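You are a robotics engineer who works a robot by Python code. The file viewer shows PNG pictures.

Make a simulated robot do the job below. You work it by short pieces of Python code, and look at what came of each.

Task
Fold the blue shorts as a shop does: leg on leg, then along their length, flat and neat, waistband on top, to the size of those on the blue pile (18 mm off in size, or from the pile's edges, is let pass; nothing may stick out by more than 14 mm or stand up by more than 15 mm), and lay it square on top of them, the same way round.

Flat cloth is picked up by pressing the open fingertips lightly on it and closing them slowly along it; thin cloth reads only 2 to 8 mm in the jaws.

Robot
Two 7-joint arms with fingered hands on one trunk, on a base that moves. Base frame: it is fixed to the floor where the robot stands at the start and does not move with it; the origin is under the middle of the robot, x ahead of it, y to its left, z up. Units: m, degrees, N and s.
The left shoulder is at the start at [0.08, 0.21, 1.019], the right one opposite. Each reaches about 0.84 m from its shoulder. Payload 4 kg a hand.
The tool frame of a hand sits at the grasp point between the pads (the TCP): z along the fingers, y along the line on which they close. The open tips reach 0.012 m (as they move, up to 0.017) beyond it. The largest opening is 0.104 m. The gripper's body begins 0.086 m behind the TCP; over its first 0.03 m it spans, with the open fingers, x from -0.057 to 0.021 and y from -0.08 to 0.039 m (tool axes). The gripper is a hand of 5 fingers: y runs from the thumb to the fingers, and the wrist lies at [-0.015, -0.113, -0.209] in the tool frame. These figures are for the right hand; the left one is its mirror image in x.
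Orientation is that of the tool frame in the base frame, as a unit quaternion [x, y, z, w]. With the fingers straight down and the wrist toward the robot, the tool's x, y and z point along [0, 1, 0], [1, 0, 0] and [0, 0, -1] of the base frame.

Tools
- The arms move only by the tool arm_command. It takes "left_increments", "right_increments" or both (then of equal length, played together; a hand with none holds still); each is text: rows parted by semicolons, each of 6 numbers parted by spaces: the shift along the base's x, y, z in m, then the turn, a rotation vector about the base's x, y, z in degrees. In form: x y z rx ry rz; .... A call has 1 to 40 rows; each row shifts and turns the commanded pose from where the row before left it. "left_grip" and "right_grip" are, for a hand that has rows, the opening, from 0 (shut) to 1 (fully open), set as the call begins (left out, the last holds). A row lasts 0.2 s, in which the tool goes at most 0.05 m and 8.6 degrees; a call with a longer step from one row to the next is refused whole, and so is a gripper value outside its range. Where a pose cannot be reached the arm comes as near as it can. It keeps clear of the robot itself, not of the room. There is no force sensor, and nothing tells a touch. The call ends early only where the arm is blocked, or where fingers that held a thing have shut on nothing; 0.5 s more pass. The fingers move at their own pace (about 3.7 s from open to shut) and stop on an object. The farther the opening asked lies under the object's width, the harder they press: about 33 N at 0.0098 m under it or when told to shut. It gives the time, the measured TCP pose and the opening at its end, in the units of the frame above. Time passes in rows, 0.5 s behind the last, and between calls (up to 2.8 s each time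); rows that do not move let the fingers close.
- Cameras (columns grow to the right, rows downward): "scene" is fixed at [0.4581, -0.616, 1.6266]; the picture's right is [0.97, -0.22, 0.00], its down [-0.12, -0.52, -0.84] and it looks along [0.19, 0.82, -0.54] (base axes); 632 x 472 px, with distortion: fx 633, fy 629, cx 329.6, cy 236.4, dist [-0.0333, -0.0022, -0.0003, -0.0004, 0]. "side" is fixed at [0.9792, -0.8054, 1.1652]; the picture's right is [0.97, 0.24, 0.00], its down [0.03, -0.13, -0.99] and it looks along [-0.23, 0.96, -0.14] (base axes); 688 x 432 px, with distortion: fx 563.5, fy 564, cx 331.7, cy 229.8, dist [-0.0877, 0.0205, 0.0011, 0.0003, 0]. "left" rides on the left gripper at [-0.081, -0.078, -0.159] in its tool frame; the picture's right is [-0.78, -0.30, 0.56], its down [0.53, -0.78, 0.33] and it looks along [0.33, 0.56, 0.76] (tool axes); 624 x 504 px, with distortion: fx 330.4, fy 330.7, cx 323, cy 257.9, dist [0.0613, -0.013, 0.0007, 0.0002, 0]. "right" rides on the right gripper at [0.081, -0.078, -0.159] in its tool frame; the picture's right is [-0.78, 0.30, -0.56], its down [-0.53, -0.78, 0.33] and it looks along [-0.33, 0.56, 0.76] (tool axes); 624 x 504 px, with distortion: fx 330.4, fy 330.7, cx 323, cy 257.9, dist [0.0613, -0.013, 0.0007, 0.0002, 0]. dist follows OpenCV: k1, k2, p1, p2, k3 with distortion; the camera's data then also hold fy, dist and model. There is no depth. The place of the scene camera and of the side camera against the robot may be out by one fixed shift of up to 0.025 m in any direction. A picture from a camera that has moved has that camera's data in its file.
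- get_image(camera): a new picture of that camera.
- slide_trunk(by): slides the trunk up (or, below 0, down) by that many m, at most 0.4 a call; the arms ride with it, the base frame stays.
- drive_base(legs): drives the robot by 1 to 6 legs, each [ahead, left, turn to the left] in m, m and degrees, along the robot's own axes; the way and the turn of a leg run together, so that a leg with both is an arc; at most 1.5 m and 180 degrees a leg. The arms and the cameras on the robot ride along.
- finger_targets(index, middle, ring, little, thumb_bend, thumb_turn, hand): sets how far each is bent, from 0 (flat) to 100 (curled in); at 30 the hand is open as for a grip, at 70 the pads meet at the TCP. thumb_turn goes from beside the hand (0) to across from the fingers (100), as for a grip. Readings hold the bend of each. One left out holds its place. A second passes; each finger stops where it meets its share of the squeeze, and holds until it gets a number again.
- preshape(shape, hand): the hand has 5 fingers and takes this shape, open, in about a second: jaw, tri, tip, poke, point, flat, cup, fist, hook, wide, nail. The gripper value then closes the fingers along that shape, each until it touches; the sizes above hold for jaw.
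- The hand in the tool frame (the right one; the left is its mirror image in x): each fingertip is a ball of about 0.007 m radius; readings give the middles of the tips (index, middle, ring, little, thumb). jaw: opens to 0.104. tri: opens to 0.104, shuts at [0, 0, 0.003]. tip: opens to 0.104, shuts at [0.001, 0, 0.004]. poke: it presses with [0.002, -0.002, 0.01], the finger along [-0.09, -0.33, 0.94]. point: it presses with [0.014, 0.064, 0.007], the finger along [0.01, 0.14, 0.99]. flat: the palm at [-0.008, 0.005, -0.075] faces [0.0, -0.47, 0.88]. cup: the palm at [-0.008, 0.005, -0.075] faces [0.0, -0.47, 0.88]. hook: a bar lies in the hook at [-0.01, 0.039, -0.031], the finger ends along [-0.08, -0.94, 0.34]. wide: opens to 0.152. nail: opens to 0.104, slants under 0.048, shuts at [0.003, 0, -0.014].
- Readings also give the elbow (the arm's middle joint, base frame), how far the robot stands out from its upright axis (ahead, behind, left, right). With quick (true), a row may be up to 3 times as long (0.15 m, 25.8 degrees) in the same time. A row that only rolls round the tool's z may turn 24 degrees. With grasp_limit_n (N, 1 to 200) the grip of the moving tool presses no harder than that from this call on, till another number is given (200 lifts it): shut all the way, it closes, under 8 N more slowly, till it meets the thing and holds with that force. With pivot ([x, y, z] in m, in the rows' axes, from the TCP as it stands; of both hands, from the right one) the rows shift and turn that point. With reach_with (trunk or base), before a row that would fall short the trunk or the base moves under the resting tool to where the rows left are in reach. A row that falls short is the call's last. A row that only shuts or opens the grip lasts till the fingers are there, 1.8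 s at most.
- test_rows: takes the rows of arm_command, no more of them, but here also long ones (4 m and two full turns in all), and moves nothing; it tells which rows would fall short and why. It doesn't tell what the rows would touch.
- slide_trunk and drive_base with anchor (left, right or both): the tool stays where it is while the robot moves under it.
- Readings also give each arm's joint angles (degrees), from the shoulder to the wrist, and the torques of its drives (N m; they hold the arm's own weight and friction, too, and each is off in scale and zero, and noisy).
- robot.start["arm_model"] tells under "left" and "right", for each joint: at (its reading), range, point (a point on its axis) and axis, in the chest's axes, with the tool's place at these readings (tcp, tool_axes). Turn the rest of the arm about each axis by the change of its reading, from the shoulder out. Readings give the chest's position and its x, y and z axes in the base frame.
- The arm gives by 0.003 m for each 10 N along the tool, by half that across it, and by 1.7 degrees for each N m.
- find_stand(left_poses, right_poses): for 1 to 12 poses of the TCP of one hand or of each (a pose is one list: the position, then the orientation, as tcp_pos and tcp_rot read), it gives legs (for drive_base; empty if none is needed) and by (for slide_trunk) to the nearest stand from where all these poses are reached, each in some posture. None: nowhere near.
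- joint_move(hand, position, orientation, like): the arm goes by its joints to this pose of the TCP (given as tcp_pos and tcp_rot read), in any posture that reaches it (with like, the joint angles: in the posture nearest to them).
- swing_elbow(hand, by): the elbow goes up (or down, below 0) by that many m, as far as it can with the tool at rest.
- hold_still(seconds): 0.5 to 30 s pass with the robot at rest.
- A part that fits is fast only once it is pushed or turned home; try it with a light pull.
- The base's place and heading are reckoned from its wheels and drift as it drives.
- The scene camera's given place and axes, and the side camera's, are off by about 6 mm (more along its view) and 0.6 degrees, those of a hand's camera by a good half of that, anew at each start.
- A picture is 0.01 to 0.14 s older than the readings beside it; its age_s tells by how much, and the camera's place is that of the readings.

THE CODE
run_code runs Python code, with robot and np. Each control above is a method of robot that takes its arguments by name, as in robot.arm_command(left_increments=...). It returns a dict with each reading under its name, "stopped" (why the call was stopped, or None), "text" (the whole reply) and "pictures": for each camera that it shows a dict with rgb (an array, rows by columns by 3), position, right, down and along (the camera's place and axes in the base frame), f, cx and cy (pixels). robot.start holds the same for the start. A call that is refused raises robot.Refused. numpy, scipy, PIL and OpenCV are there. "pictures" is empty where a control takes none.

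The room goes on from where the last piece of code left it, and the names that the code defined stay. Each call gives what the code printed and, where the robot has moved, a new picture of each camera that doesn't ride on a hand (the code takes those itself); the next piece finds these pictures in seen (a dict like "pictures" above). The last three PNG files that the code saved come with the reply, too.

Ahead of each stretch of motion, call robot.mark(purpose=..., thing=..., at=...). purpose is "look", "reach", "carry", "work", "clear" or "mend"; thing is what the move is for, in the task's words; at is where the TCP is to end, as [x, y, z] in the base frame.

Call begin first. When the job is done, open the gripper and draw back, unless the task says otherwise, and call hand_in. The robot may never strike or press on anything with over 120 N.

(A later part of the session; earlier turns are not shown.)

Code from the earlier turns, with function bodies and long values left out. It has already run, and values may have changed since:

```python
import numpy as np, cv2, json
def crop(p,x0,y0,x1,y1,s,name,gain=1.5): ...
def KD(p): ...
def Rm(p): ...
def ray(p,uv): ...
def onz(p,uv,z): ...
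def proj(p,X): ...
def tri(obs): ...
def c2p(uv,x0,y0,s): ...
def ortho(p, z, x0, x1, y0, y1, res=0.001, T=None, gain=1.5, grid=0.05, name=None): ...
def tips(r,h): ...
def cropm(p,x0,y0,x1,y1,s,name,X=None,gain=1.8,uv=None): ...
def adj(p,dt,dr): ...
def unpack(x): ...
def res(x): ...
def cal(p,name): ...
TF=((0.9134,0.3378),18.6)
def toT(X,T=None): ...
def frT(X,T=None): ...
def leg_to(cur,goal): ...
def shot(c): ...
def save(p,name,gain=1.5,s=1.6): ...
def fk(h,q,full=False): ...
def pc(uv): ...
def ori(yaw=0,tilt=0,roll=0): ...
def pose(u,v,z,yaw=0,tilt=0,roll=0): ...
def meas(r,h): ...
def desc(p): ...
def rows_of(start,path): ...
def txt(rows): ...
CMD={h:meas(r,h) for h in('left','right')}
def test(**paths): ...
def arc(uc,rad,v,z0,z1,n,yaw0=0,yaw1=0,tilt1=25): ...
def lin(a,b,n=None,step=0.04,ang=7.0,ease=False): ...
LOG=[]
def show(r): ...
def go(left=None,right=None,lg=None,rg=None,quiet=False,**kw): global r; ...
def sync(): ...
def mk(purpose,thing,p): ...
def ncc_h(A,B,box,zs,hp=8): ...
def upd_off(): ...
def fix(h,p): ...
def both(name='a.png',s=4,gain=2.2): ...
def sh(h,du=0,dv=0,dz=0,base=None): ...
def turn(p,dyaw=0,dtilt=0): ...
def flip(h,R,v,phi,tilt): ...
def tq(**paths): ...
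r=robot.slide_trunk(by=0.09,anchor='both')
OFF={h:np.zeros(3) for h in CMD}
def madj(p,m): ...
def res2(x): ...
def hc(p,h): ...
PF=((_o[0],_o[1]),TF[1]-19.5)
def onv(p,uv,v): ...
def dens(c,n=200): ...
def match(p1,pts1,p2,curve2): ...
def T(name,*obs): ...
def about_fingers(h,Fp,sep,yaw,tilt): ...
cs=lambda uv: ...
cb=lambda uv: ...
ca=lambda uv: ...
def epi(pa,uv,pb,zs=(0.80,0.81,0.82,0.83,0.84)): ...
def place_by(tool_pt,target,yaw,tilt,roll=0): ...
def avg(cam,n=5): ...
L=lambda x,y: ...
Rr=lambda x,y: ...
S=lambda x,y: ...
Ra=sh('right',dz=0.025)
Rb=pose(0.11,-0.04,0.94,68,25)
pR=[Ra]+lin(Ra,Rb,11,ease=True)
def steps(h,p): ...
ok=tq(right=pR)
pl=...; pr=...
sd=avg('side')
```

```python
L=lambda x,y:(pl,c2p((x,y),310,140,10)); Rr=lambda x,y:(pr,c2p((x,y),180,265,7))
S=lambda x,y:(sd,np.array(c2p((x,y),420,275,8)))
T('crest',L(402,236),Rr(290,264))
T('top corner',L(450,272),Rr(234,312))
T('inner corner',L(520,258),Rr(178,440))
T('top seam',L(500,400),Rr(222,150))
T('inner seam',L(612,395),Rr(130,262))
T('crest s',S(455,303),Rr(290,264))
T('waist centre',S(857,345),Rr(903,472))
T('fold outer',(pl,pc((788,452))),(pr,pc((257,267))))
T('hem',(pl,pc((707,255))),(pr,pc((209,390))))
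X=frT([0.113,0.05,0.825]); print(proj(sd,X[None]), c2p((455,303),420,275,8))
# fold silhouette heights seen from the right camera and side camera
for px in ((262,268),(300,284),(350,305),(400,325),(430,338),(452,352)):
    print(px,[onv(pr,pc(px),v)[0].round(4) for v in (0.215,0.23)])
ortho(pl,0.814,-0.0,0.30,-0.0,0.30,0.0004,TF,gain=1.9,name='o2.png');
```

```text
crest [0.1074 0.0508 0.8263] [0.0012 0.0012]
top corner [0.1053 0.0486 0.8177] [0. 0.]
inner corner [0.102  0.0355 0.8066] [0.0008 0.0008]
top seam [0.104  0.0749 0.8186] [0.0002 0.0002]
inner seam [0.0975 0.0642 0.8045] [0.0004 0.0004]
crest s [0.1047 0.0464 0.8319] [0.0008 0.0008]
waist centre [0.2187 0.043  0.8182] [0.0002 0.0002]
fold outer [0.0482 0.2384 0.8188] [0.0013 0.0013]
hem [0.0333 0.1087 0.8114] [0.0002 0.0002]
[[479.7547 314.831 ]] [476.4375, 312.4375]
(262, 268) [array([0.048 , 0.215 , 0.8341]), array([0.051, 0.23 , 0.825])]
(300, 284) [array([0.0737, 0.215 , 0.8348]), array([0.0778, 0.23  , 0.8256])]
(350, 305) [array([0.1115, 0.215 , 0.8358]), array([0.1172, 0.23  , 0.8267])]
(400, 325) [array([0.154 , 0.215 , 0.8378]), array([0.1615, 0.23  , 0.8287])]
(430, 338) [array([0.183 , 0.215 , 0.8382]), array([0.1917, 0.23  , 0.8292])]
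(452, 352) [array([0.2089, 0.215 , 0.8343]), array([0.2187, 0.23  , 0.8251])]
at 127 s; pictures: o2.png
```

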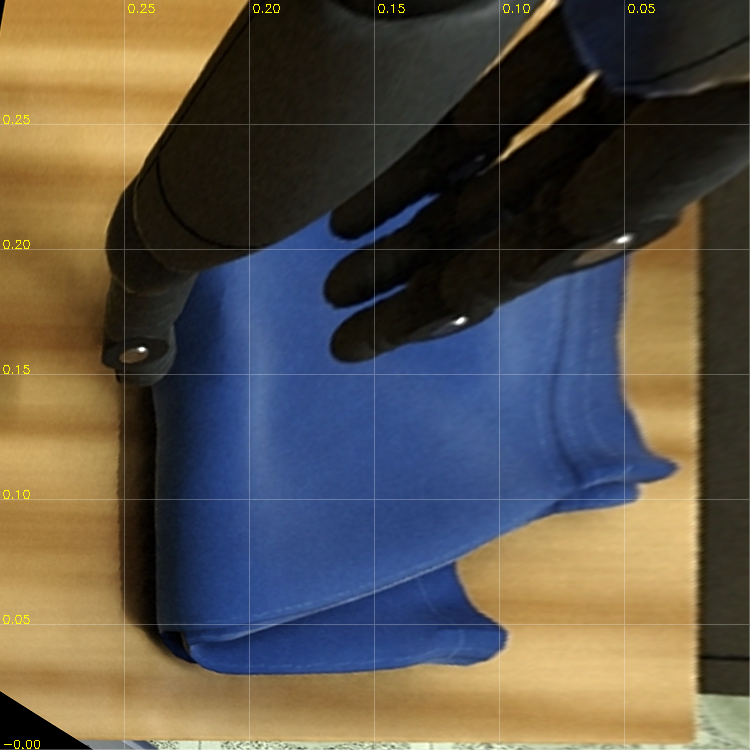

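```python
for i,x in enumerate(LOG):
    try:
        t=x['time'] if 'time' in x else None
    except: t=None
    if t is None: print(list(x.keys())); break
    if t>70 and t<106:
        m=meas(x,'left'); tp=np.array([toT(p) for p in tips(x,'left')])
        print(i,round(t,1),desc(m).round(4),'w',x['left_gripper_width'],'mid',tp[1].round(4),'th',tp[4].round(4))
```

```text
['stopped', 'text', 'time_s', 'left_tcp_pos', 'left_tcp_rot', 'left_gripper_width', 'left_shape', 'left_bend', 'left_fingertips', 'left_joint angles', 'left_joint torques', 'left_elbow', 'right_tcp_pos', 'right_tcp_rot', 'right_gripper_width', 'right_shape', 'right_bend', 'right_fingertips', 'right_joint angles', 'right_joint torques', 'right_elbow', "left joints allow a turn about the tool's z of", "right joints allow a turn about the tool's z of", 'trunk travel left (down, up)', 'robot x, y, heading', 'stands out', 'chest position', 'chest axes', 'pictures']
at 127 s; pictures: none, as the robot has not moved
```

```python
for i,x in enumerate(LOG):
    t=x['time_s']
    if t>65 and t<107:
        m=meas(x,'left'); tp=np.array([toT(p) for p in tips(x,'left')])
        print(i,round(t,1),desc(m).round(3),'w',x['left_gripper_width'],'mid',tp[1].round(4),'th',tp[4].round(4))
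m=meas(r,'left'); tl=m[1].inv().apply(tips(r,'left')-m[0]); print(tl.round(4))
```

```text
21 66.2 [  0.149   0.498   0.961 -71.727  10.267  -0.037] w 0.0301 mid [0.1673 0.4809 0.9614] th [0.1425 0.5174 0.9546]
22 68.5 [  0.149   0.497   0.961 -71.727  10.267  -0.037] w 0.0301 mid [0.1674 0.4807 0.9613] th [0.1426 0.5173 0.9545]
23 70.9 [  0.149   0.498   0.961 -71.727  10.267  -0.037] w 0.0301 mid [0.1672 0.4808 0.9614] th [0.1424 0.5173 0.9546]
24 76.2 [  0.179   0.042   0.84  -45.271  24.958   0.213] w 0.0086 mid [0.1955 0.0428 0.8408] th [0.1725 0.0492 0.8325]
25 79.1 [  0.179   0.043   0.84  -45.271  24.958   0.213] w 0.0086 mid [0.1958 0.0429 0.8412] th [0.1727 0.0492 0.8329]
26 81.8 [  0.149   0.201   0.906 -88.177   4.974  -0.197] w 0.0515 mid [0.1609 0.1682 0.9056] th [0.1477 0.2348 0.9004]
27 83.9 [  0.142   0.147   0.819 -92.16   14.411   0.124] w 0.0405 mid [0.1515 0.1196 0.8223] th [0.1424 0.1728 0.8101]
28 85.4 [  0.141   0.138   0.821 -92.219   8.678  -0.09 ] w 0.0174 mid [0.1513 0.1225 0.8204] th [0.1413 0.1492 0.8185]
29 86.3 [  0.142   0.137   0.816 -92.371  14.015  -0.143] w 0.0147 mid [0.1518 0.1224 0.8172] th [0.1419 0.1501 0.8098]
30 87.7 [  0.142   0.133   0.816 -92.371  14.015  -0.143] w 0.0088 mid [0.1524 0.121  0.8169] th [0.141  0.1426 0.8121]
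31 90.5 [  0.142   0.216   0.852 -92.387  29.712  -0.138] w 0.0084 mid [0.1531 0.2064 0.8543] th [0.1414 0.2233 0.8461]
32 93.8 [  0.143   0.232   0.824 -92.256  25.001   0.148] w 0.0081 mid [0.1533 0.2224 0.8261] th [0.1416 0.2398 0.8192]
33 96.3 [  0.142   0.27    0.85  -92.256  25.001   0.148] w 0.0414 mid [0.1515 0.2434 0.8573] th [0.1422 0.2943 0.835 ]
34 97.8 [  0.142   0.27    0.85  -92.256  25.001   0.148] w 0.0414 mid [0.1518 0.2429 0.8574] th [0.1425 0.2938 0.8351]
35 99.6 [  0.142   0.27    0.85  -92.256  25.001   0.148] w 0.0414 mid [0.1517 0.243  0.8574] th [0.1424 0.2939 0.8351]
36 101.3 [  0.142   0.27    0.85  -92.256  25.001   0.148] w 0.0414 mid [0.1517 0.2429 0.8574] th [0.1424 0.2938 0.8351]
37 104.8 [  0.205   0.276   0.876 -90.095  11.979   0.025] w 0.0132 mid [0.2155 0.2613 0.8757] th [0.2047 0.2885 0.8702]
38 106.9 [  0.203   0.243   0.822 -90.158   5.898  -0.145] w 0.0132 mid [0.2134 0.2285 0.8197] th [0.2027 0.2561 0.8171]
[[-0.0068  0.0262  0.0036]
 [ 0.0106  0.0272  0.0043]
 [ 0.0279  0.0283  0.0006]
 [ 0.0416  0.0288 -0.012 ]
 [ 0.0002 -0.028   0.0031]]
at 127 s; pictures: none, as the robot has not moved
```

```python
P=fix('left',place_by(tl[4],[0.136,0.2505,0.8097],-90,13.5))
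Pm=sh('left',dv=0.003,dz=0.024,base=P)
pL=lin(CMD['left'],Pm,2)+lin(Pm,P,2)
print(desc(P), [toT(P[0]+OFF['left']+P[1].apply(x)).round(4) for x in tl])
print(steps('left',pL),tq(left=pL))
mk('reach','blue shorts',P)
go(left=pL)
print(np.array([toT(x) for x in tips(r,'left')]).round(4))
pl=avg('left'); pr=avg('right')
save(pl,'l.png',1.5); cropm(pr,110,120,350,360,4,'c2.png',None,2.2);
```

```text
[  0.1365   0.2238   0.8178 -90.      13.5      0.    ] [array([0.129 , 0.1977, 0.8219]), array([0.1464, 0.1965, 0.8214]), array([0.1637, 0.1963, 0.8253]), array([0.1774, 0.1988, 0.8376]), array([0.136 , 0.2505, 0.8097])]
every row is in reach
(2.5494884486731157, np.float64(0.012093386622447836)) True
t 128.1 stopped None
left [  0.1364   0.2244   0.819  -90.06    13.2775   0.0448] err [-0.1  0.6  1.2] w 0.0411 bend [55.0, 55.0, 54.0, 55.0, 55.0, 100.0] elbow [-0.059  0.544  1.142]
    q [34.9, 79.2, -117.5, 76.5, -33.8, 47.0, 84.7] tq [0.56, 11.31, 4.76, 1.09, 0.67, 0.12, -0.03]
right [ 0.1094 -0.0428  0.9403 68.0399 24.8515 -0.1987] err [-0.6 -2.8  0.3] w 0.0222 bend [62.0, 62.0, 62.0, 62.0, 62.0, 100.0] elbow [-0.149 -0.108  0.889]
    q [50.1, 7.2, -6.5, 119.3, 72.1, -112.8, -59.9] tq [0.1, 6.14, -0.15, 4.94, 0.78, 0.42, -0.04]
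[[0.1296 0.1981 0.8215]
 [0.147  0.1969 0.8211]
 [0.1643 0.1967 0.8249]
 [0.178  0.1991 0.8373]
 [0.1366 0.251  0.8096]]
at 128 s; pictures: scene, side, l.png, c2.png
```

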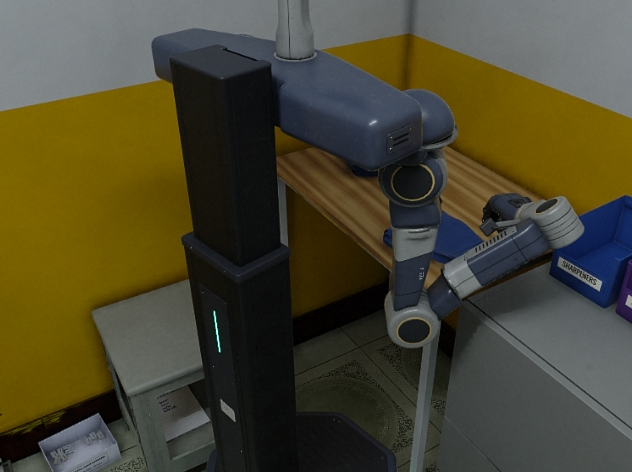

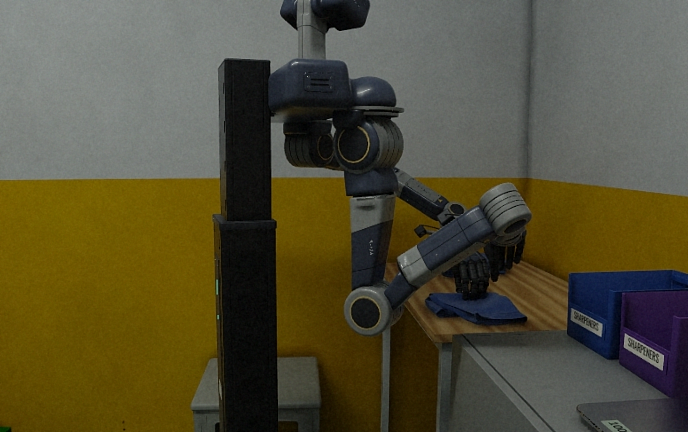

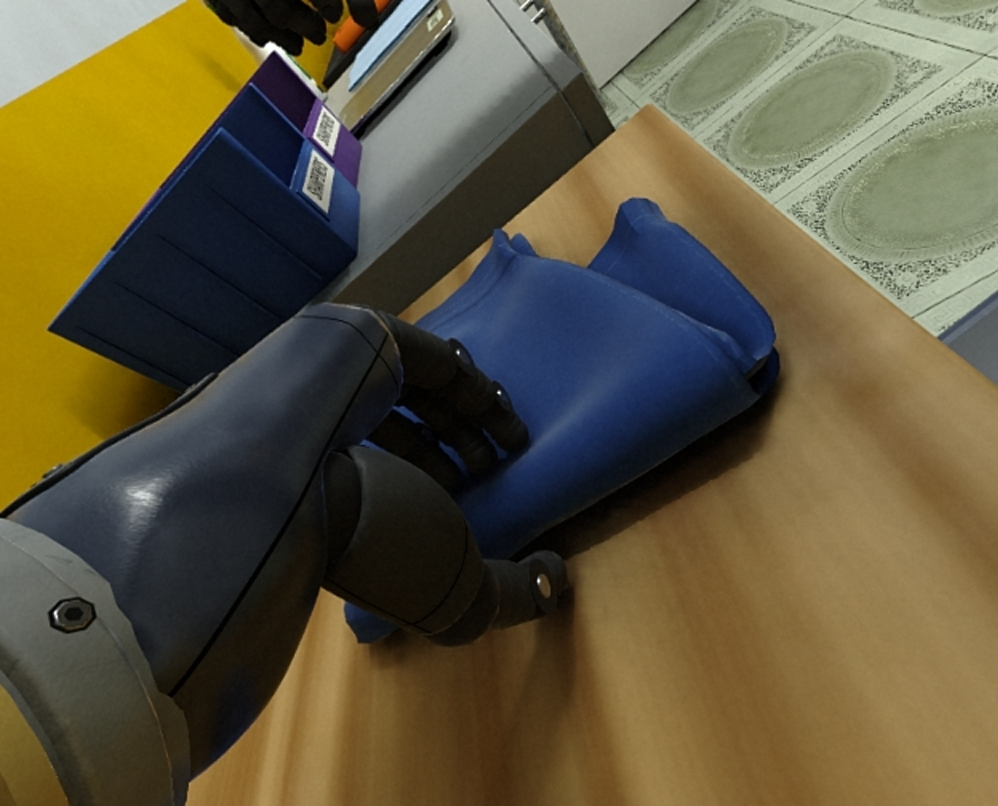

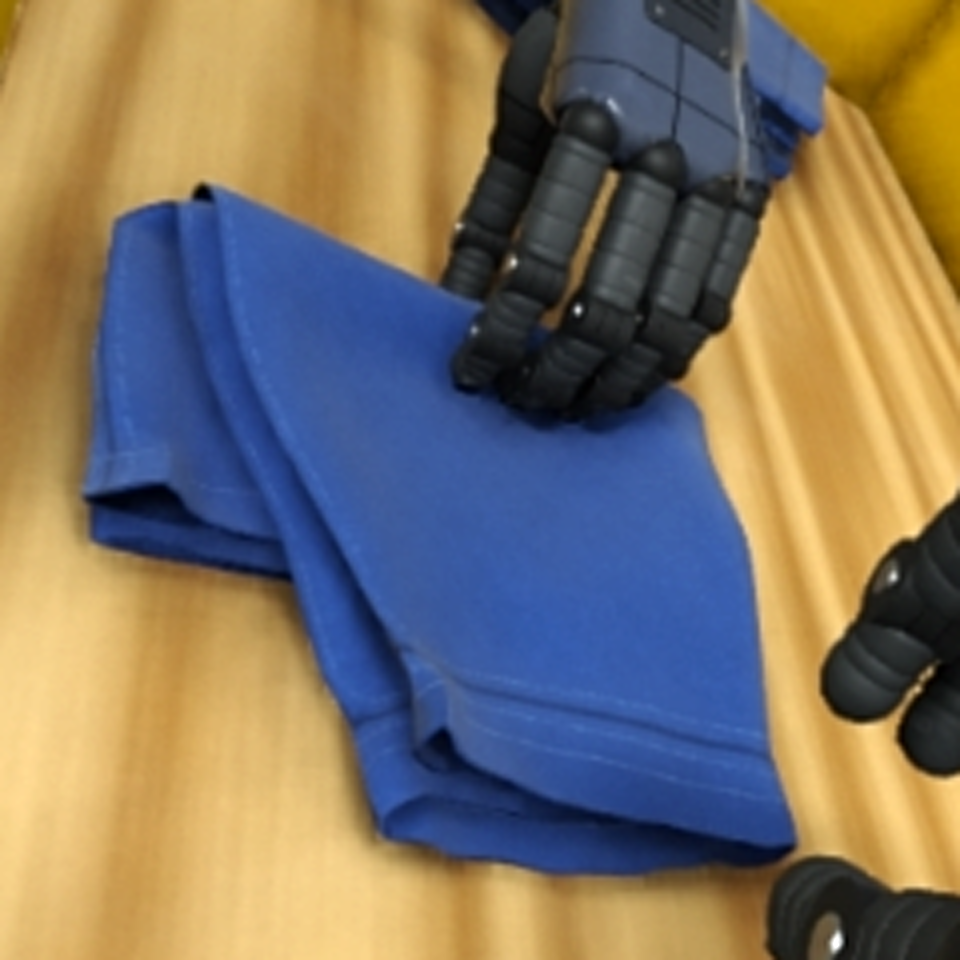

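```python
upd_off()
seps=[0.0494,0.0438,0.0382,0.0326,0.027,0.023,0.023]; zf=[0.8185,0.817,0.8165,0.8165,0.8165,0.8165,0.8165]; tl_=[12,11.5,12.5,14,15,15.5,15.5]
pL=[fix('left',about_fingers('left',[0.1365,0.197,z],s,-90,t)) for s,z,t in zip(seps,zf,tl_)]
print([desc(p)[:3].round(4) for p in pL]); print(steps('left',pL),tq(left=pL))
go(left=pL,lg=0.0,grasp_limit_n=15)
print(np.array([toT(x) for x in tips(r,'left')]).round(4))
pl=avg('left'); pr=avg('right')
save(pl,'l.png',1.5); cropm(pr,110,120,350,360,4,'c2.png',None,2.2);
```

```text
[array([0.1366, 0.2214, 0.816 ]), array([0.1366, 0.2186, 0.8153]), array([0.1366, 0.2159, 0.815 ]), array([0.1366, 0.2132, 0.8152]), array([0.1366, 0.2105, 0.8156]), array([0.1366, 0.2085, 0.816 ]), array([0.1366, 0.2085, 0.816 ])]
every row is in reach
(1.5000057723340066, np.float64(0.002974148025421134)) True
t 129.9 stopped None
left [  0.1365   0.2082   0.8188 -90.1376  15.4954   0.0439] err [-0.1 -0.3  2.8] w 0.0035 bend [69.0, 70.0, 72.0, 72.0, 64.0, 100.0] elbow [-0.057  0.54   1.132]
    q [34.0, 77.3, -116.6, 75.9, -33.1, 46.5, 83.9] tq [0.58, 10.69, 3.63, 0.62, 0.19, 0.01, -0.03]
right [ 0.109  -0.0431  0.9403 68.0399 24.8515 -0.1987] err [-1.  -3.1  0.3] w 0.0222 bend [62.0, 62.0, 62.0, 62.0, 62.0, 100.0] elbow [-0.149 -0.108  0.889]
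    q [50.1, 7.2, -6.6, 119.3, 72.1, -112.8, -59.9] tq [-0.34, 6.29, -0.14, 4.84, 0.8, 0.43, -0.03]
[[0.1306 0.1989 0.816 ]
 [0.1477 0.2014 0.8161]
 [0.164  0.2066 0.8189]
 [0.1786 0.2076 0.8313]
 [0.1369 0.2251 0.8101]]
at 130 s; pictures: scene, side, l.png, c2.png
```

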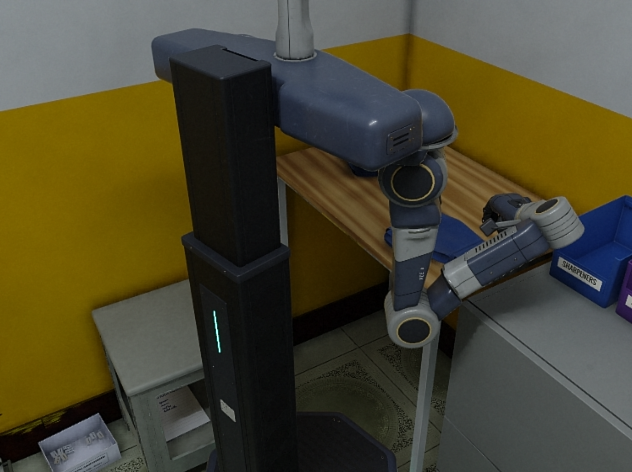

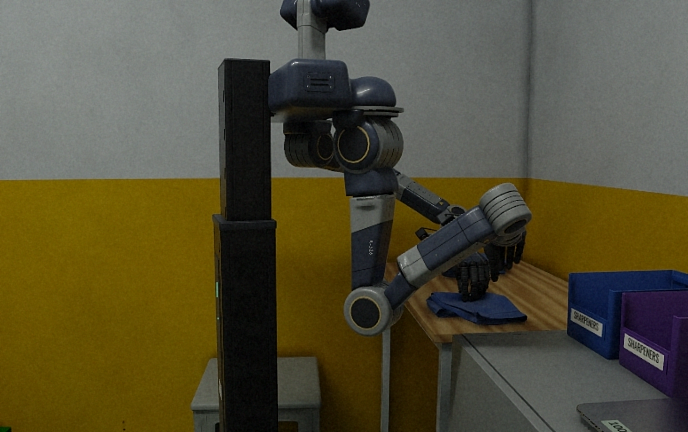

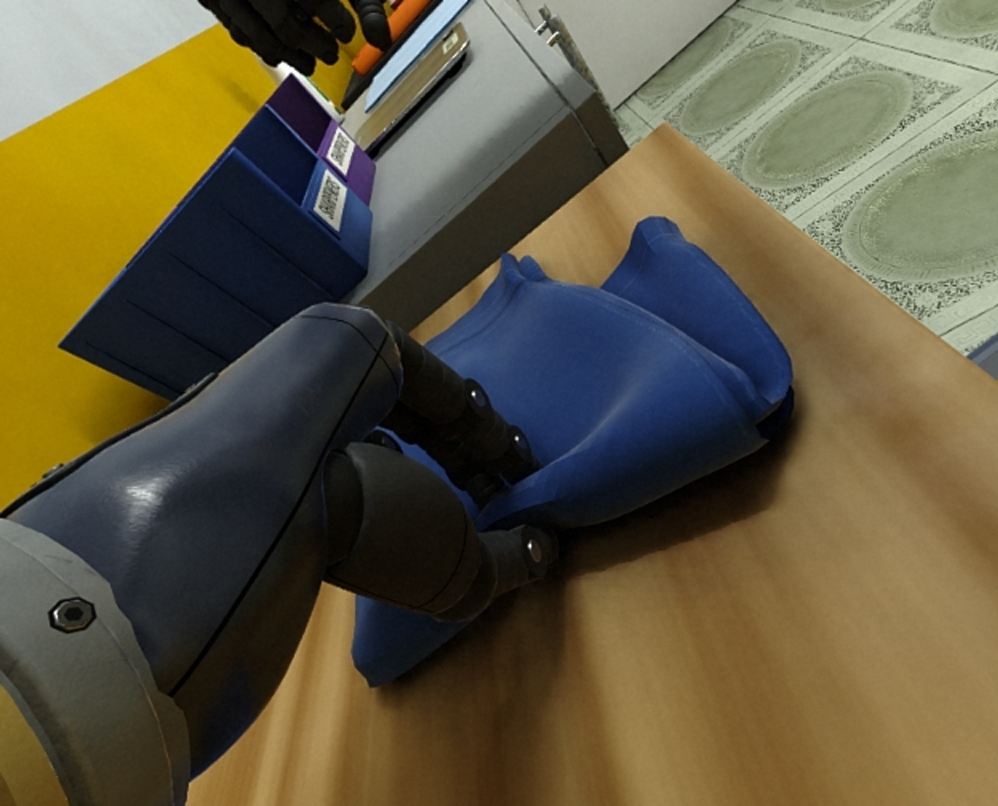

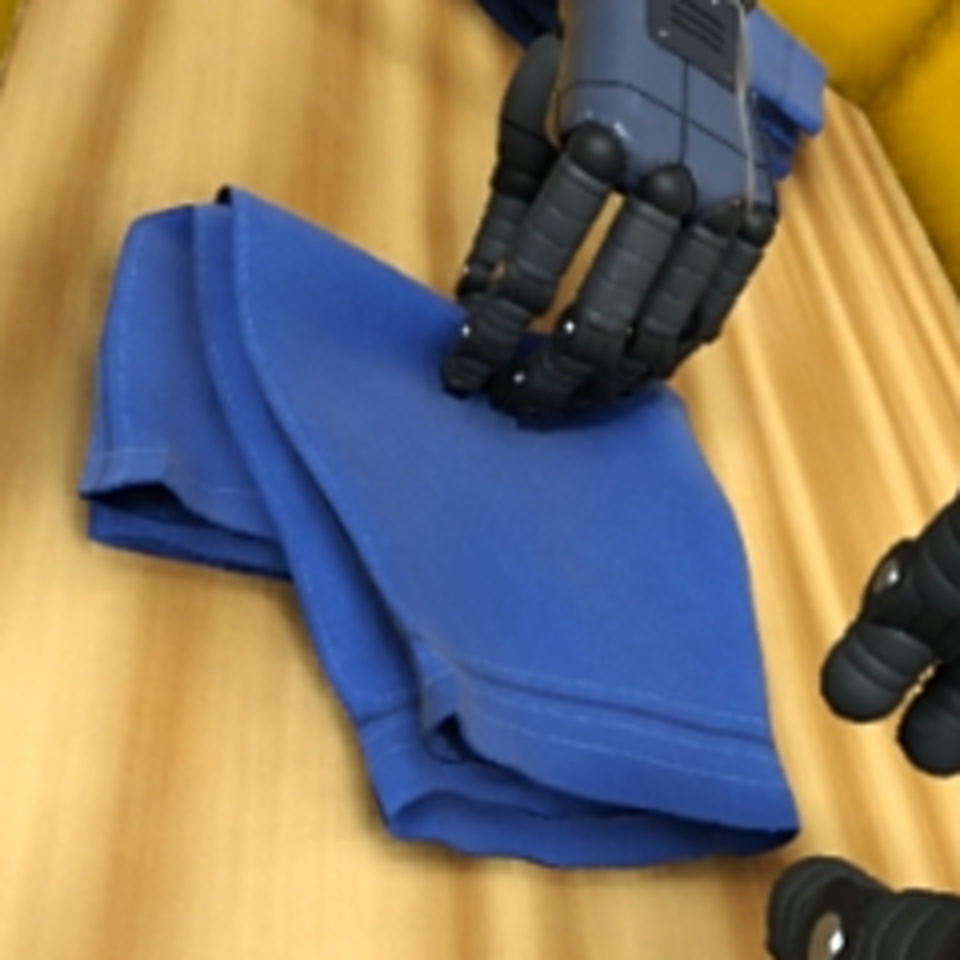

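```python
d0=desc(CMD['left'])
W=[(0.209,0.820,16),(0.210,0.826,18),(0.211,0.838,21),(0.212,0.856,24),(0.212,0.876,25)]
pL=[pose(d0[0],v,z,-90,t) for v,z,t in W]
print(steps('left',pL),tq(left=pL))
mk('carry','blue shorts',pose(*frT([0.02,-0.097],PF)[:2],0.87) if False else (np.r_[frT([0.02,-0.097,0.87],PF)],None))
go(left=pL)
print(np.array([toT(x) for x in tips(r,'left')]).round(4))
pl=avg('left'); pr=avg('right')
save(pl,'l.png',1.5); cropm(pr,110,100,350,360,4,'c2.png',None,2.2);
```

```text
every row is in reach
(3.000011544668014, np.float64(0.020000000000000018)) True
t 131.4 stopped None
left [  0.1367   0.2121   0.8778 -90.2298  24.9286   0.0647] err [0.1 0.1 1.8] w 0.0 bend [69.0, 70.0, 71.0, 72.0, 67.0, 100.0] elbow [-0.081  0.559  1.132]
    q [39.9, 77.8, -110.6, 78.0, -27.8, 54.1, 81.5] tq [1.14, 11.6, 5.19, 1.64, 0.99, 0.25, 0.02]
right [ 0.1092 -0.0429  0.9403 68.0399 24.8515 -0.1987] err [-0.8 -2.9  0.3] w 0.0222 bend [62.0, 62.0, 62.0, 62.0, 62.0, 100.0] elbow [-0.148 -0.108  0.889]
    q [50.1, 7.2, -6.5, 119.3, 72.1, -112.8, -59.9] tq [-0.43, 5.72, -0.09, 5.23, 0.83, 0.34, -0.06]
[[0.1303 0.2057 0.8763]
 [0.1482 0.2063 0.8747]
 [0.1633 0.2109 0.8765]
 [0.1798 0.2153 0.8896]
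 [0.1362 0.2228 0.8676]]
at 132 s; pictures: scene, side, l.png, c2.png
```

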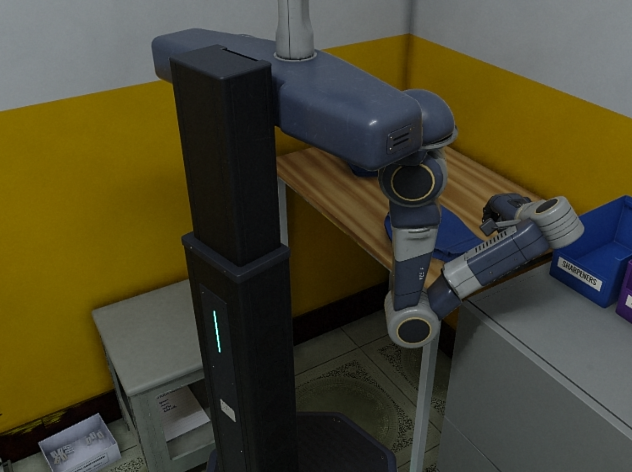

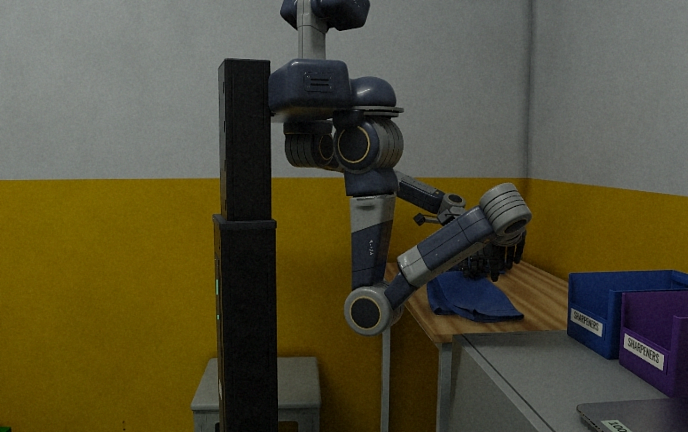

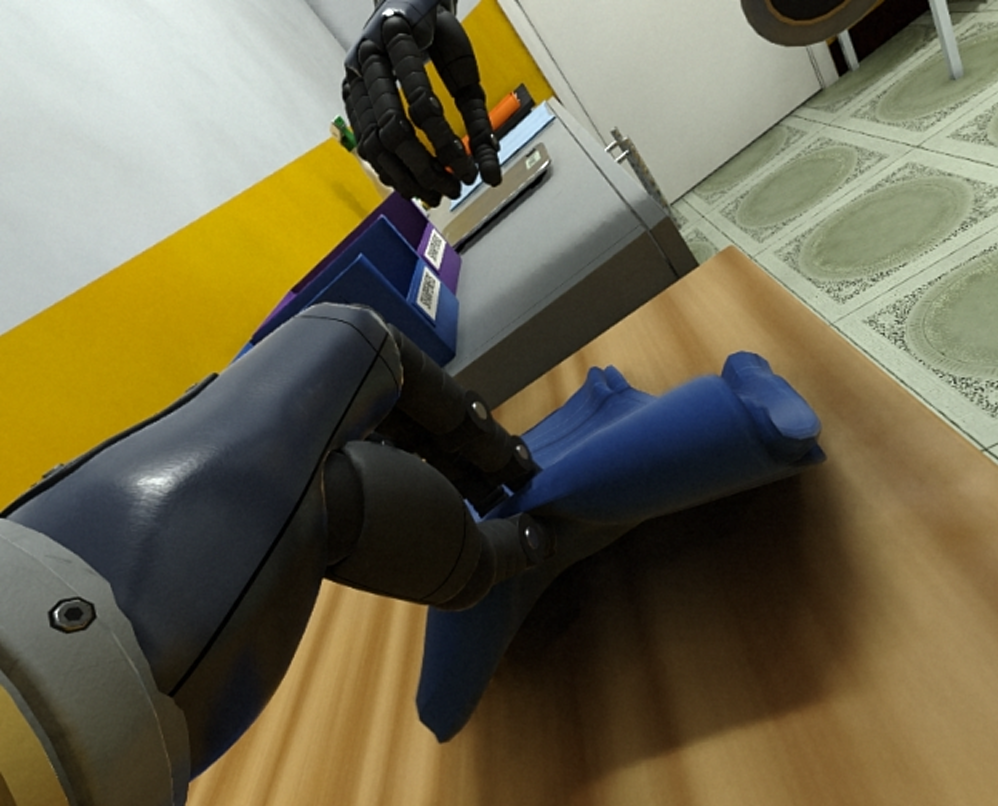

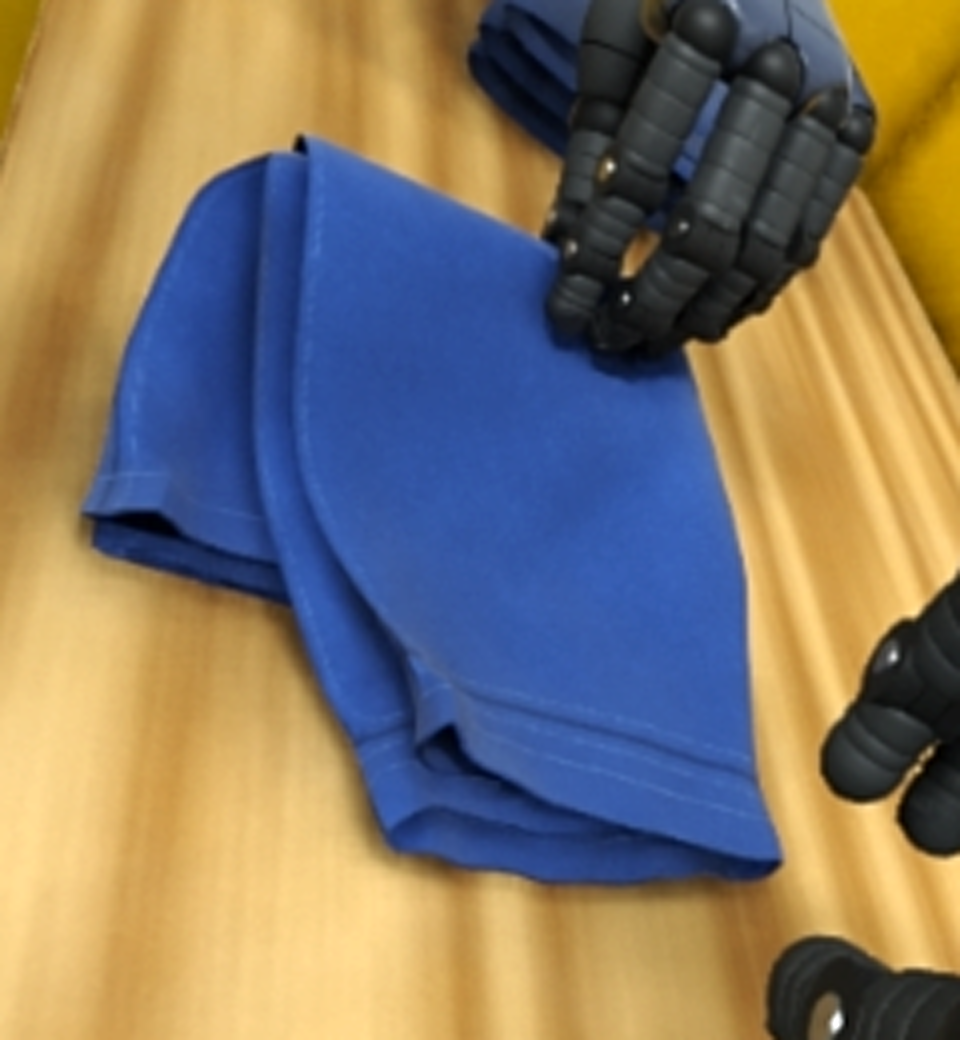

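```python
W=[(0.137,0.216,0.900,-90,25),(0.138,0.222,0.928,-90,23),(0.140,0.230,0.957,-90,20),(0.143,0.241,0.985,-89,17),(0.149,0.256,1.010,-87,15),(0.158,0.275,1.030,-83,13),(0.170,0.297,1.042,-78,12),(0.182,0.318,1.047,-73,12),(0.190,0.332,1.049,-70,12)]
pL=[pose(*w) for w in W]
print(steps('left',pL),tq(left=pL))
go(left=pL)
print(np.array([toT(x) for x in tips(r,'left')]).round(4))
pl=avg('left'); pr=avg('right')
save(pl,'l.png',1.5); save(pr,'r.png',1.5)
sd=avg('side');cropm(sd,420,170,560,320,6,'c3.png',None,2.6);
```

```text
every row is in reach
(5.0989768973462315, np.float64(0.030232432915661963)) True
t 134.5 stopped None
left [  0.1897   0.3328   1.0502 -70.4602  11.8004   0.0509] err [-0.3  0.8  1.2] w 0.0 bend [68.0, 70.0, 72.0, 72.0, 69.0, 100.0] elbow [-0.132  0.587  1.244]
    q [50.8, 100.3, -93.3, 80.0, -36.2, 62.4, 114.7] tq [0.03, 12.54, 5.74, -1.03, 0.9, -0.56, 0.07]
right [ 0.1092 -0.0426  0.9404 68.0399 24.8515 -0.1987] err [-0.8 -2.6  0.4] w 0.0222 bend [62.0, 62.0, 62.0, 62.0, 62.0, 100.0] elbow [-0.149 -0.108  0.889]
    q [50.1, 7.2, -6.5, 119.3, 72.1, -112.8, -60.0] tq [-0.18, 5.8, -0.65, 5.17, 0.73, 0.42, -0.04]
[[0.1807 0.3258 1.047 ]
 [0.201  0.3315 1.0449]
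 [0.2147 0.3418 1.0499]
 [0.2301 0.3478 1.0625]
 [0.1832 0.3453 1.0434]]
at 136 s; pictures: scene, side, l.png, r.png, c3.png
```

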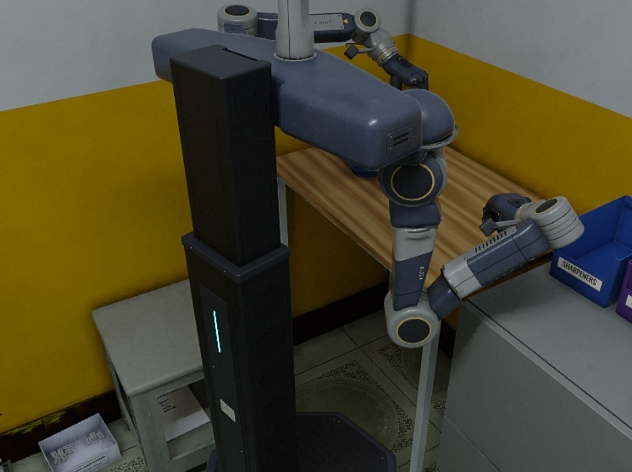

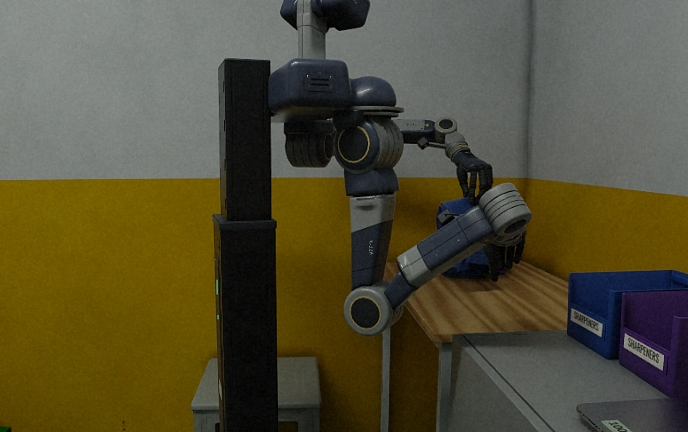

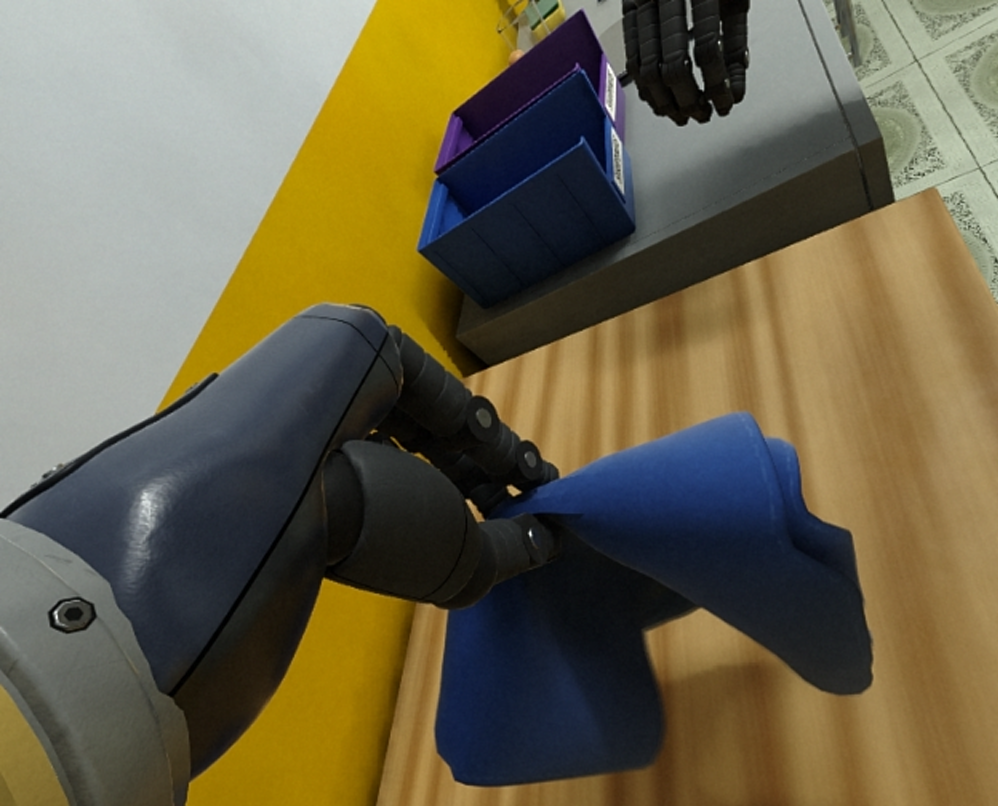

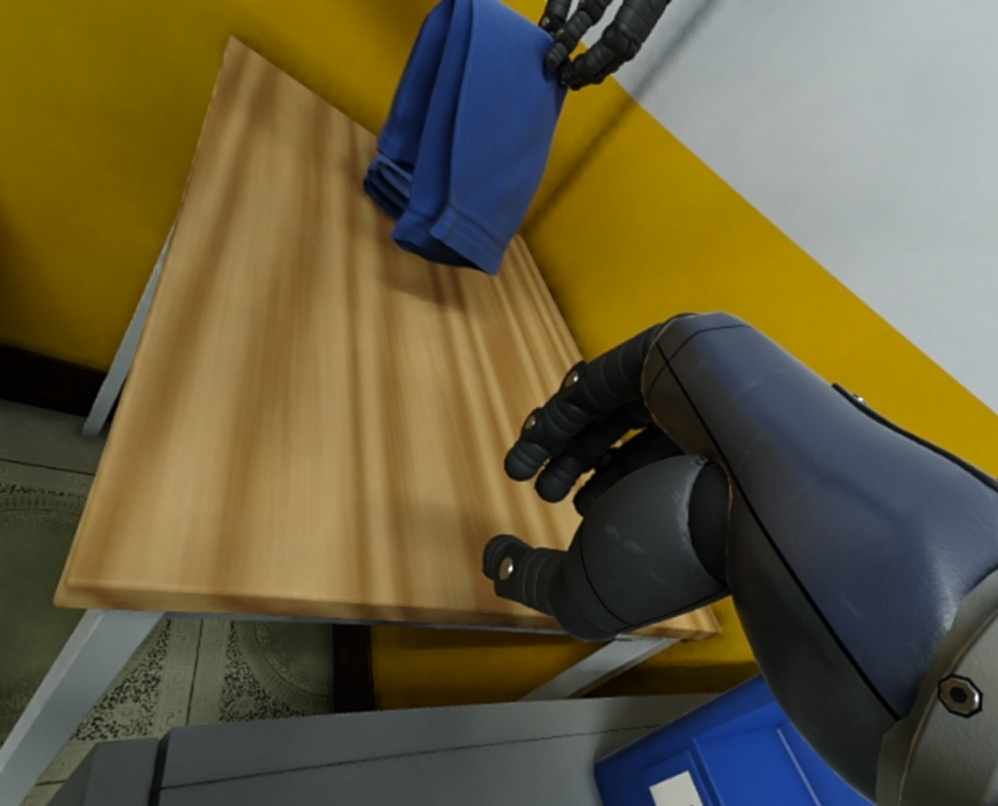

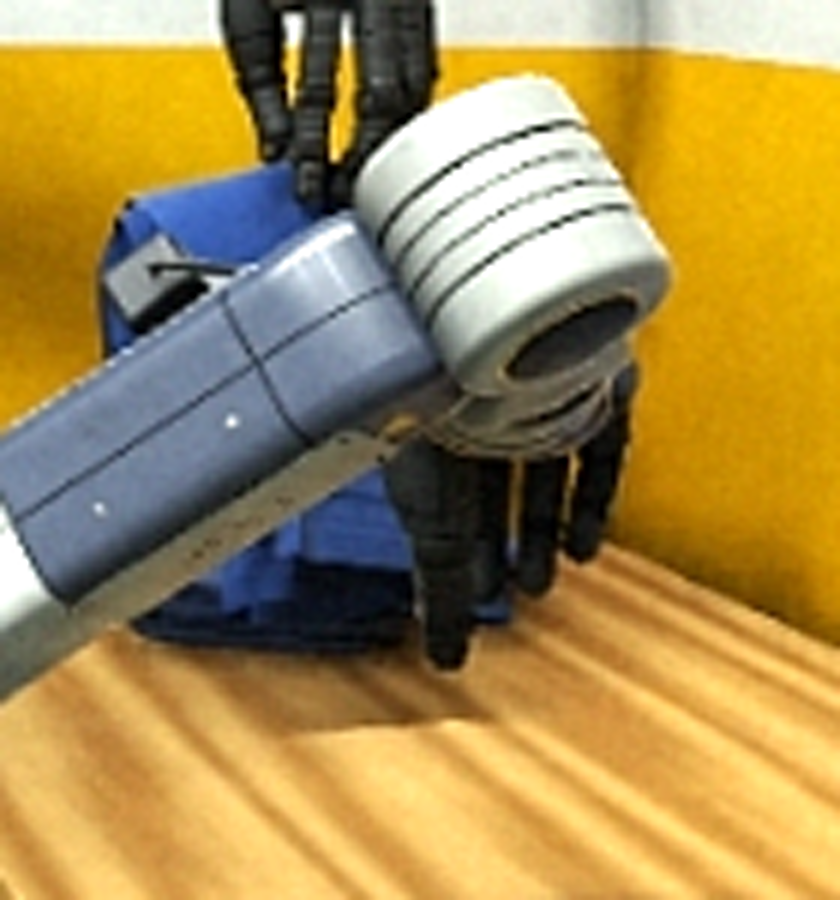

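```python
m=meas(r,'left'); yawL=desc(m)[3]
def hf(X):  # hand-aligned level frame: forward, left, up from the TCP
    Dd=toT(X)-toT(m[0]); c,s=np.cos(np.radians(yawL)),np.sin(np.radians(yawL))
    return np.array([c*Dd[0]+s*Dd[1],-s*Dd[0]+c*Dd[1],Dd[2]])
def sph(p,uv,C,R):
    dd=ray(p,uv)[0]; dd=dd/np.linalg.norm(dd); o=np.array(p['position']); b=dd@(o-C); q=b*b-((o-C)@(o-C)-R*R)
    if q<0: return [hf(o-b*dd).round(3),'tangent']
    return [hf(o+dd*(-b+s*np.sqrt(q))).round(3) for s in (-1,1)]
C=m[0]
print('cam',hf(np.array(pl['position'])).round(3))
for nm,uv,R in (('FO',(775,470),0.088),('hem out',(855,690),0.15),('FC',(450,775),0.095),('hem in',(655,762),0.13),('crossing',(645,632),0.125)):
    print(nm,sph(pl,pc(uv),C,R))
Rr=lambda x,y:(pr,pc((x,y))); S=lambda x,y:(sd,np.array(c2p((x,y),420,170,6)))
for nm,uv,R in (('WC',(497,274),0.2),('WO inner',(393,238),0.185),('WO top',(432,232),0.175),('hem?',(380,148),0.15)):
    print(nm,sph(pr,pc(uv),C,R))
cropm(pr,210,0,390,190,5,'c2.png',None,2.2);
sc=avg('scene'); cropm(sc,330,30,470,190,5,'c3.png',None,2.2);
```

```text
cam [-0.114 -0.082  0.141]
FO [array([-0.036, -0.08 , -0.003]), array([-0.021, -0.08 , -0.03 ])]
hem out [array([-0.102, -0.076,  0.079]), array([-0.066, -0.058, -0.122])]
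FC [array([-0.086,  0.006,  0.041]), array([-0.067,  0.063, -0.024])]
hem in [array([-0.1  , -0.05 ,  0.066]), array([-0.069,  0.025, -0.107])]
crossing [array([-0.087, -0.056,  0.07 ]), array([-0.016,  0.015, -0.123])]
WC [array([ 0.145, -0.073, -0.117]), array([ 0.019,  0.082, -0.181])]
WO inner [array([ 0.033, -0.07 , -0.177]), 'tangent']
WO top [array([ 0.072, -0.076, -0.14 ]), array([-0.002, -0.007, -0.175])]
hem? [array([-0.015, -0.087, -0.132]), 'tangent']
at 138 s; pictures: c2.png, c3.png
```

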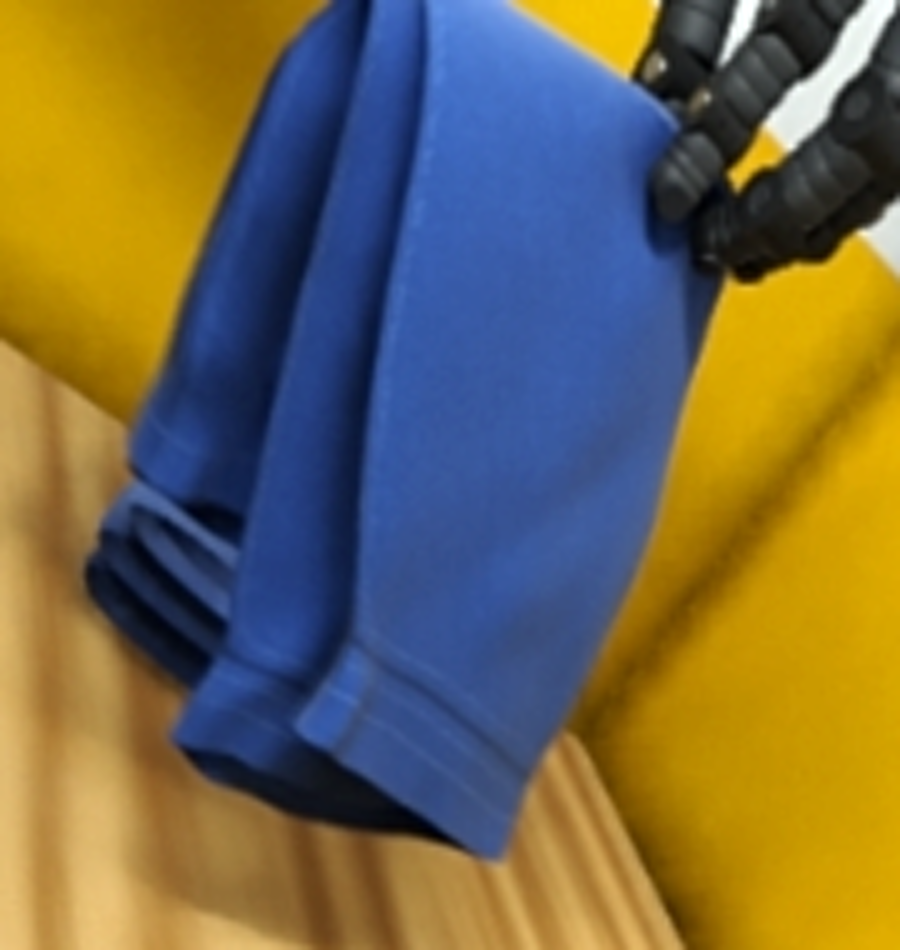

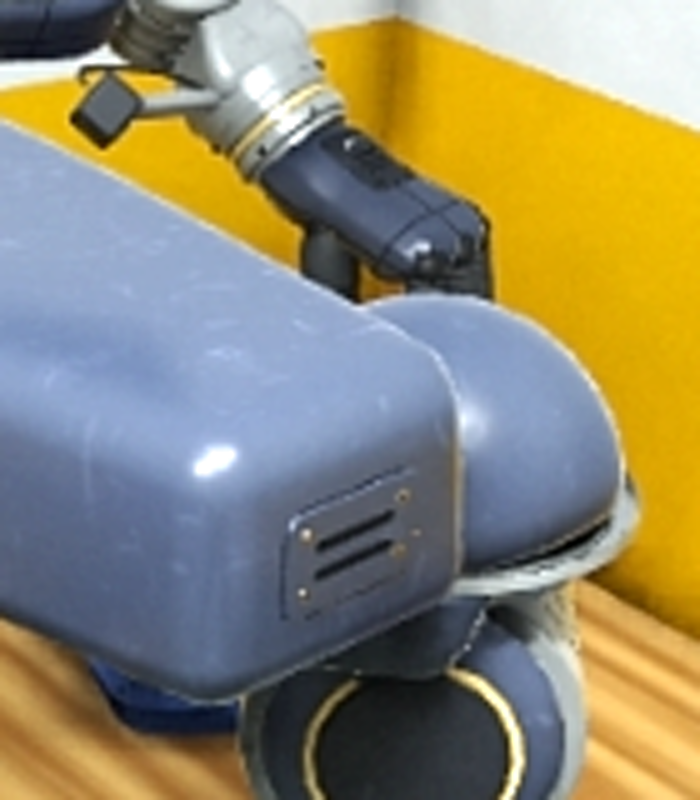

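```python
def ppose(a,b,z,dyaw=0,tilt=0,roll=0):
    return (np.array(frT([a,b,z],PF)),ori(-19.5+dyaw,tilt,roll))
print(PF, desc(ppose(0.25,-0.097,1.045,10,32)))
def pdesc(p):
    x=desc(p); y=toT(p[0],PF); return np.r_[y,x[3]+19.5,x[4],x[5]]
for a,dy,t in ((0.23,1,30),(0.25,1,35),(0.25,8,32),(0.27,12,32),(0.27,8,40),(0.29,18,32)):
    H=ppose(a,-0.097,1.045,dy,t); H2=ppose(a,-0.097,0.975,dy,t)
    print(a,dy,t); tq(left=lin(CMD['left'],H,12,ease=True)+lin(H,H2,3))
```

```text
((np.float64(0.9025425393987241), np.float64(1.088022210781107)), -0.8999999999999986) [ 0.4323  0.5396  1.045  -9.5    32.      0.    ]
0.23 1 30
every row is in reach
0.25 1 35
every row is in reach
0.25 8 32
every row is in reach
0.27 12 32
every row is in reach
0.27 8 40
every row is in reach
0.29 18 32
every row is in reach
at 138 s; pictures: scene, side
```

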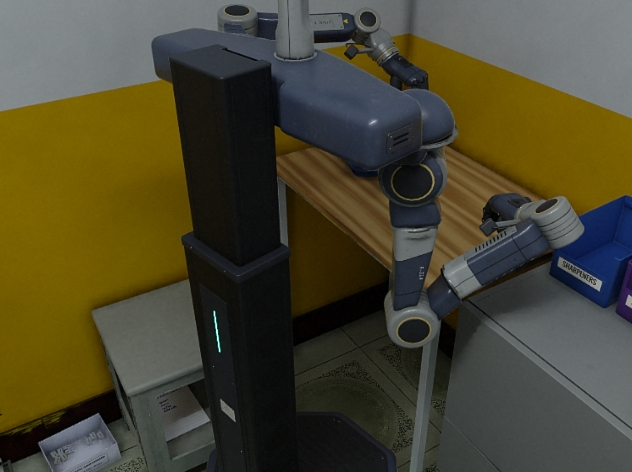

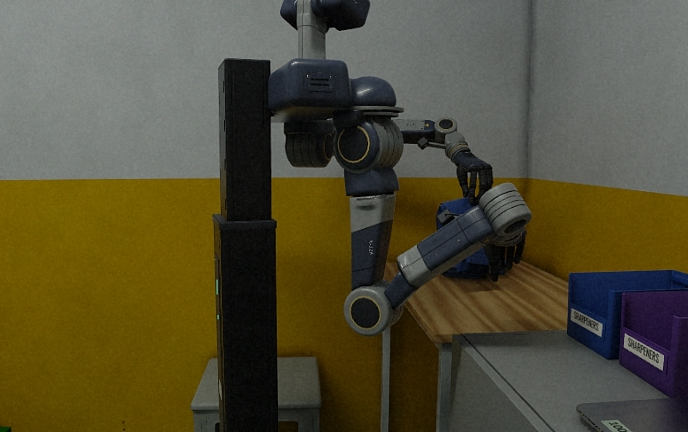

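```python
H=ppose(0.255,-0.097,1.043,6,32)
pL=lin(CMD['left'],H,12,ease=True)
print(steps('left',pL)); ok=tq(left=pL)
if ok:
    go(left=pL)
    print(pdesc(meas(r,'left')).round(4))
    pl=avg('left',3); pr=avg('right',3)
    save(pl,'l.png',1.5); cropm(pr,210,30,400,220,5,'c2.png',None,2.2)
    ortho(pl,0.844,-0.05,0.35,-0.28,0.08,0.0005,PF,gain=1.9,name='o2.png');
```

```text
(6.071184011311284, np.float64(0.03273169626962809))
every row is in reach
t 141.4 stopped None
left [  0.4374   0.5381   1.0449 -13.5546  31.803    0.3324] err [0.4 0.2 1.9] w 0.0 bend [69.0, 70.0, 71.0, 72.0, 69.0, 100.0] elbow [-0.059  0.549  1.181]
    q [35.1, 88.3, -92.9, 33.7, -35.2, 31.6, 120.6] tq [0.35, 18.17, 4.06, -0.26, 0.62, -0.71, 0.06]
right [ 0.1092 -0.0424  0.9404 68.0399 24.8515 -0.1987] err [-0.8 -2.4  0.4] w 0.0222 bend [62.0, 62.0, 62.0, 62.0, 62.0, 100.0] elbow [-0.149 -0.108  0.889]
    q [50.2, 7.1, -6.5, 119.4, 72.2, -112.9, -60.0] tq [-0.23, 6.41, -0.73, 5.44, 0.8, 0.3, -0.06]
[ 0.2553 -0.0967  1.0449  5.9454 31.803   0.3324]
at 142 s; pictures: scene, side, l.png, c2.png, o2.png
```

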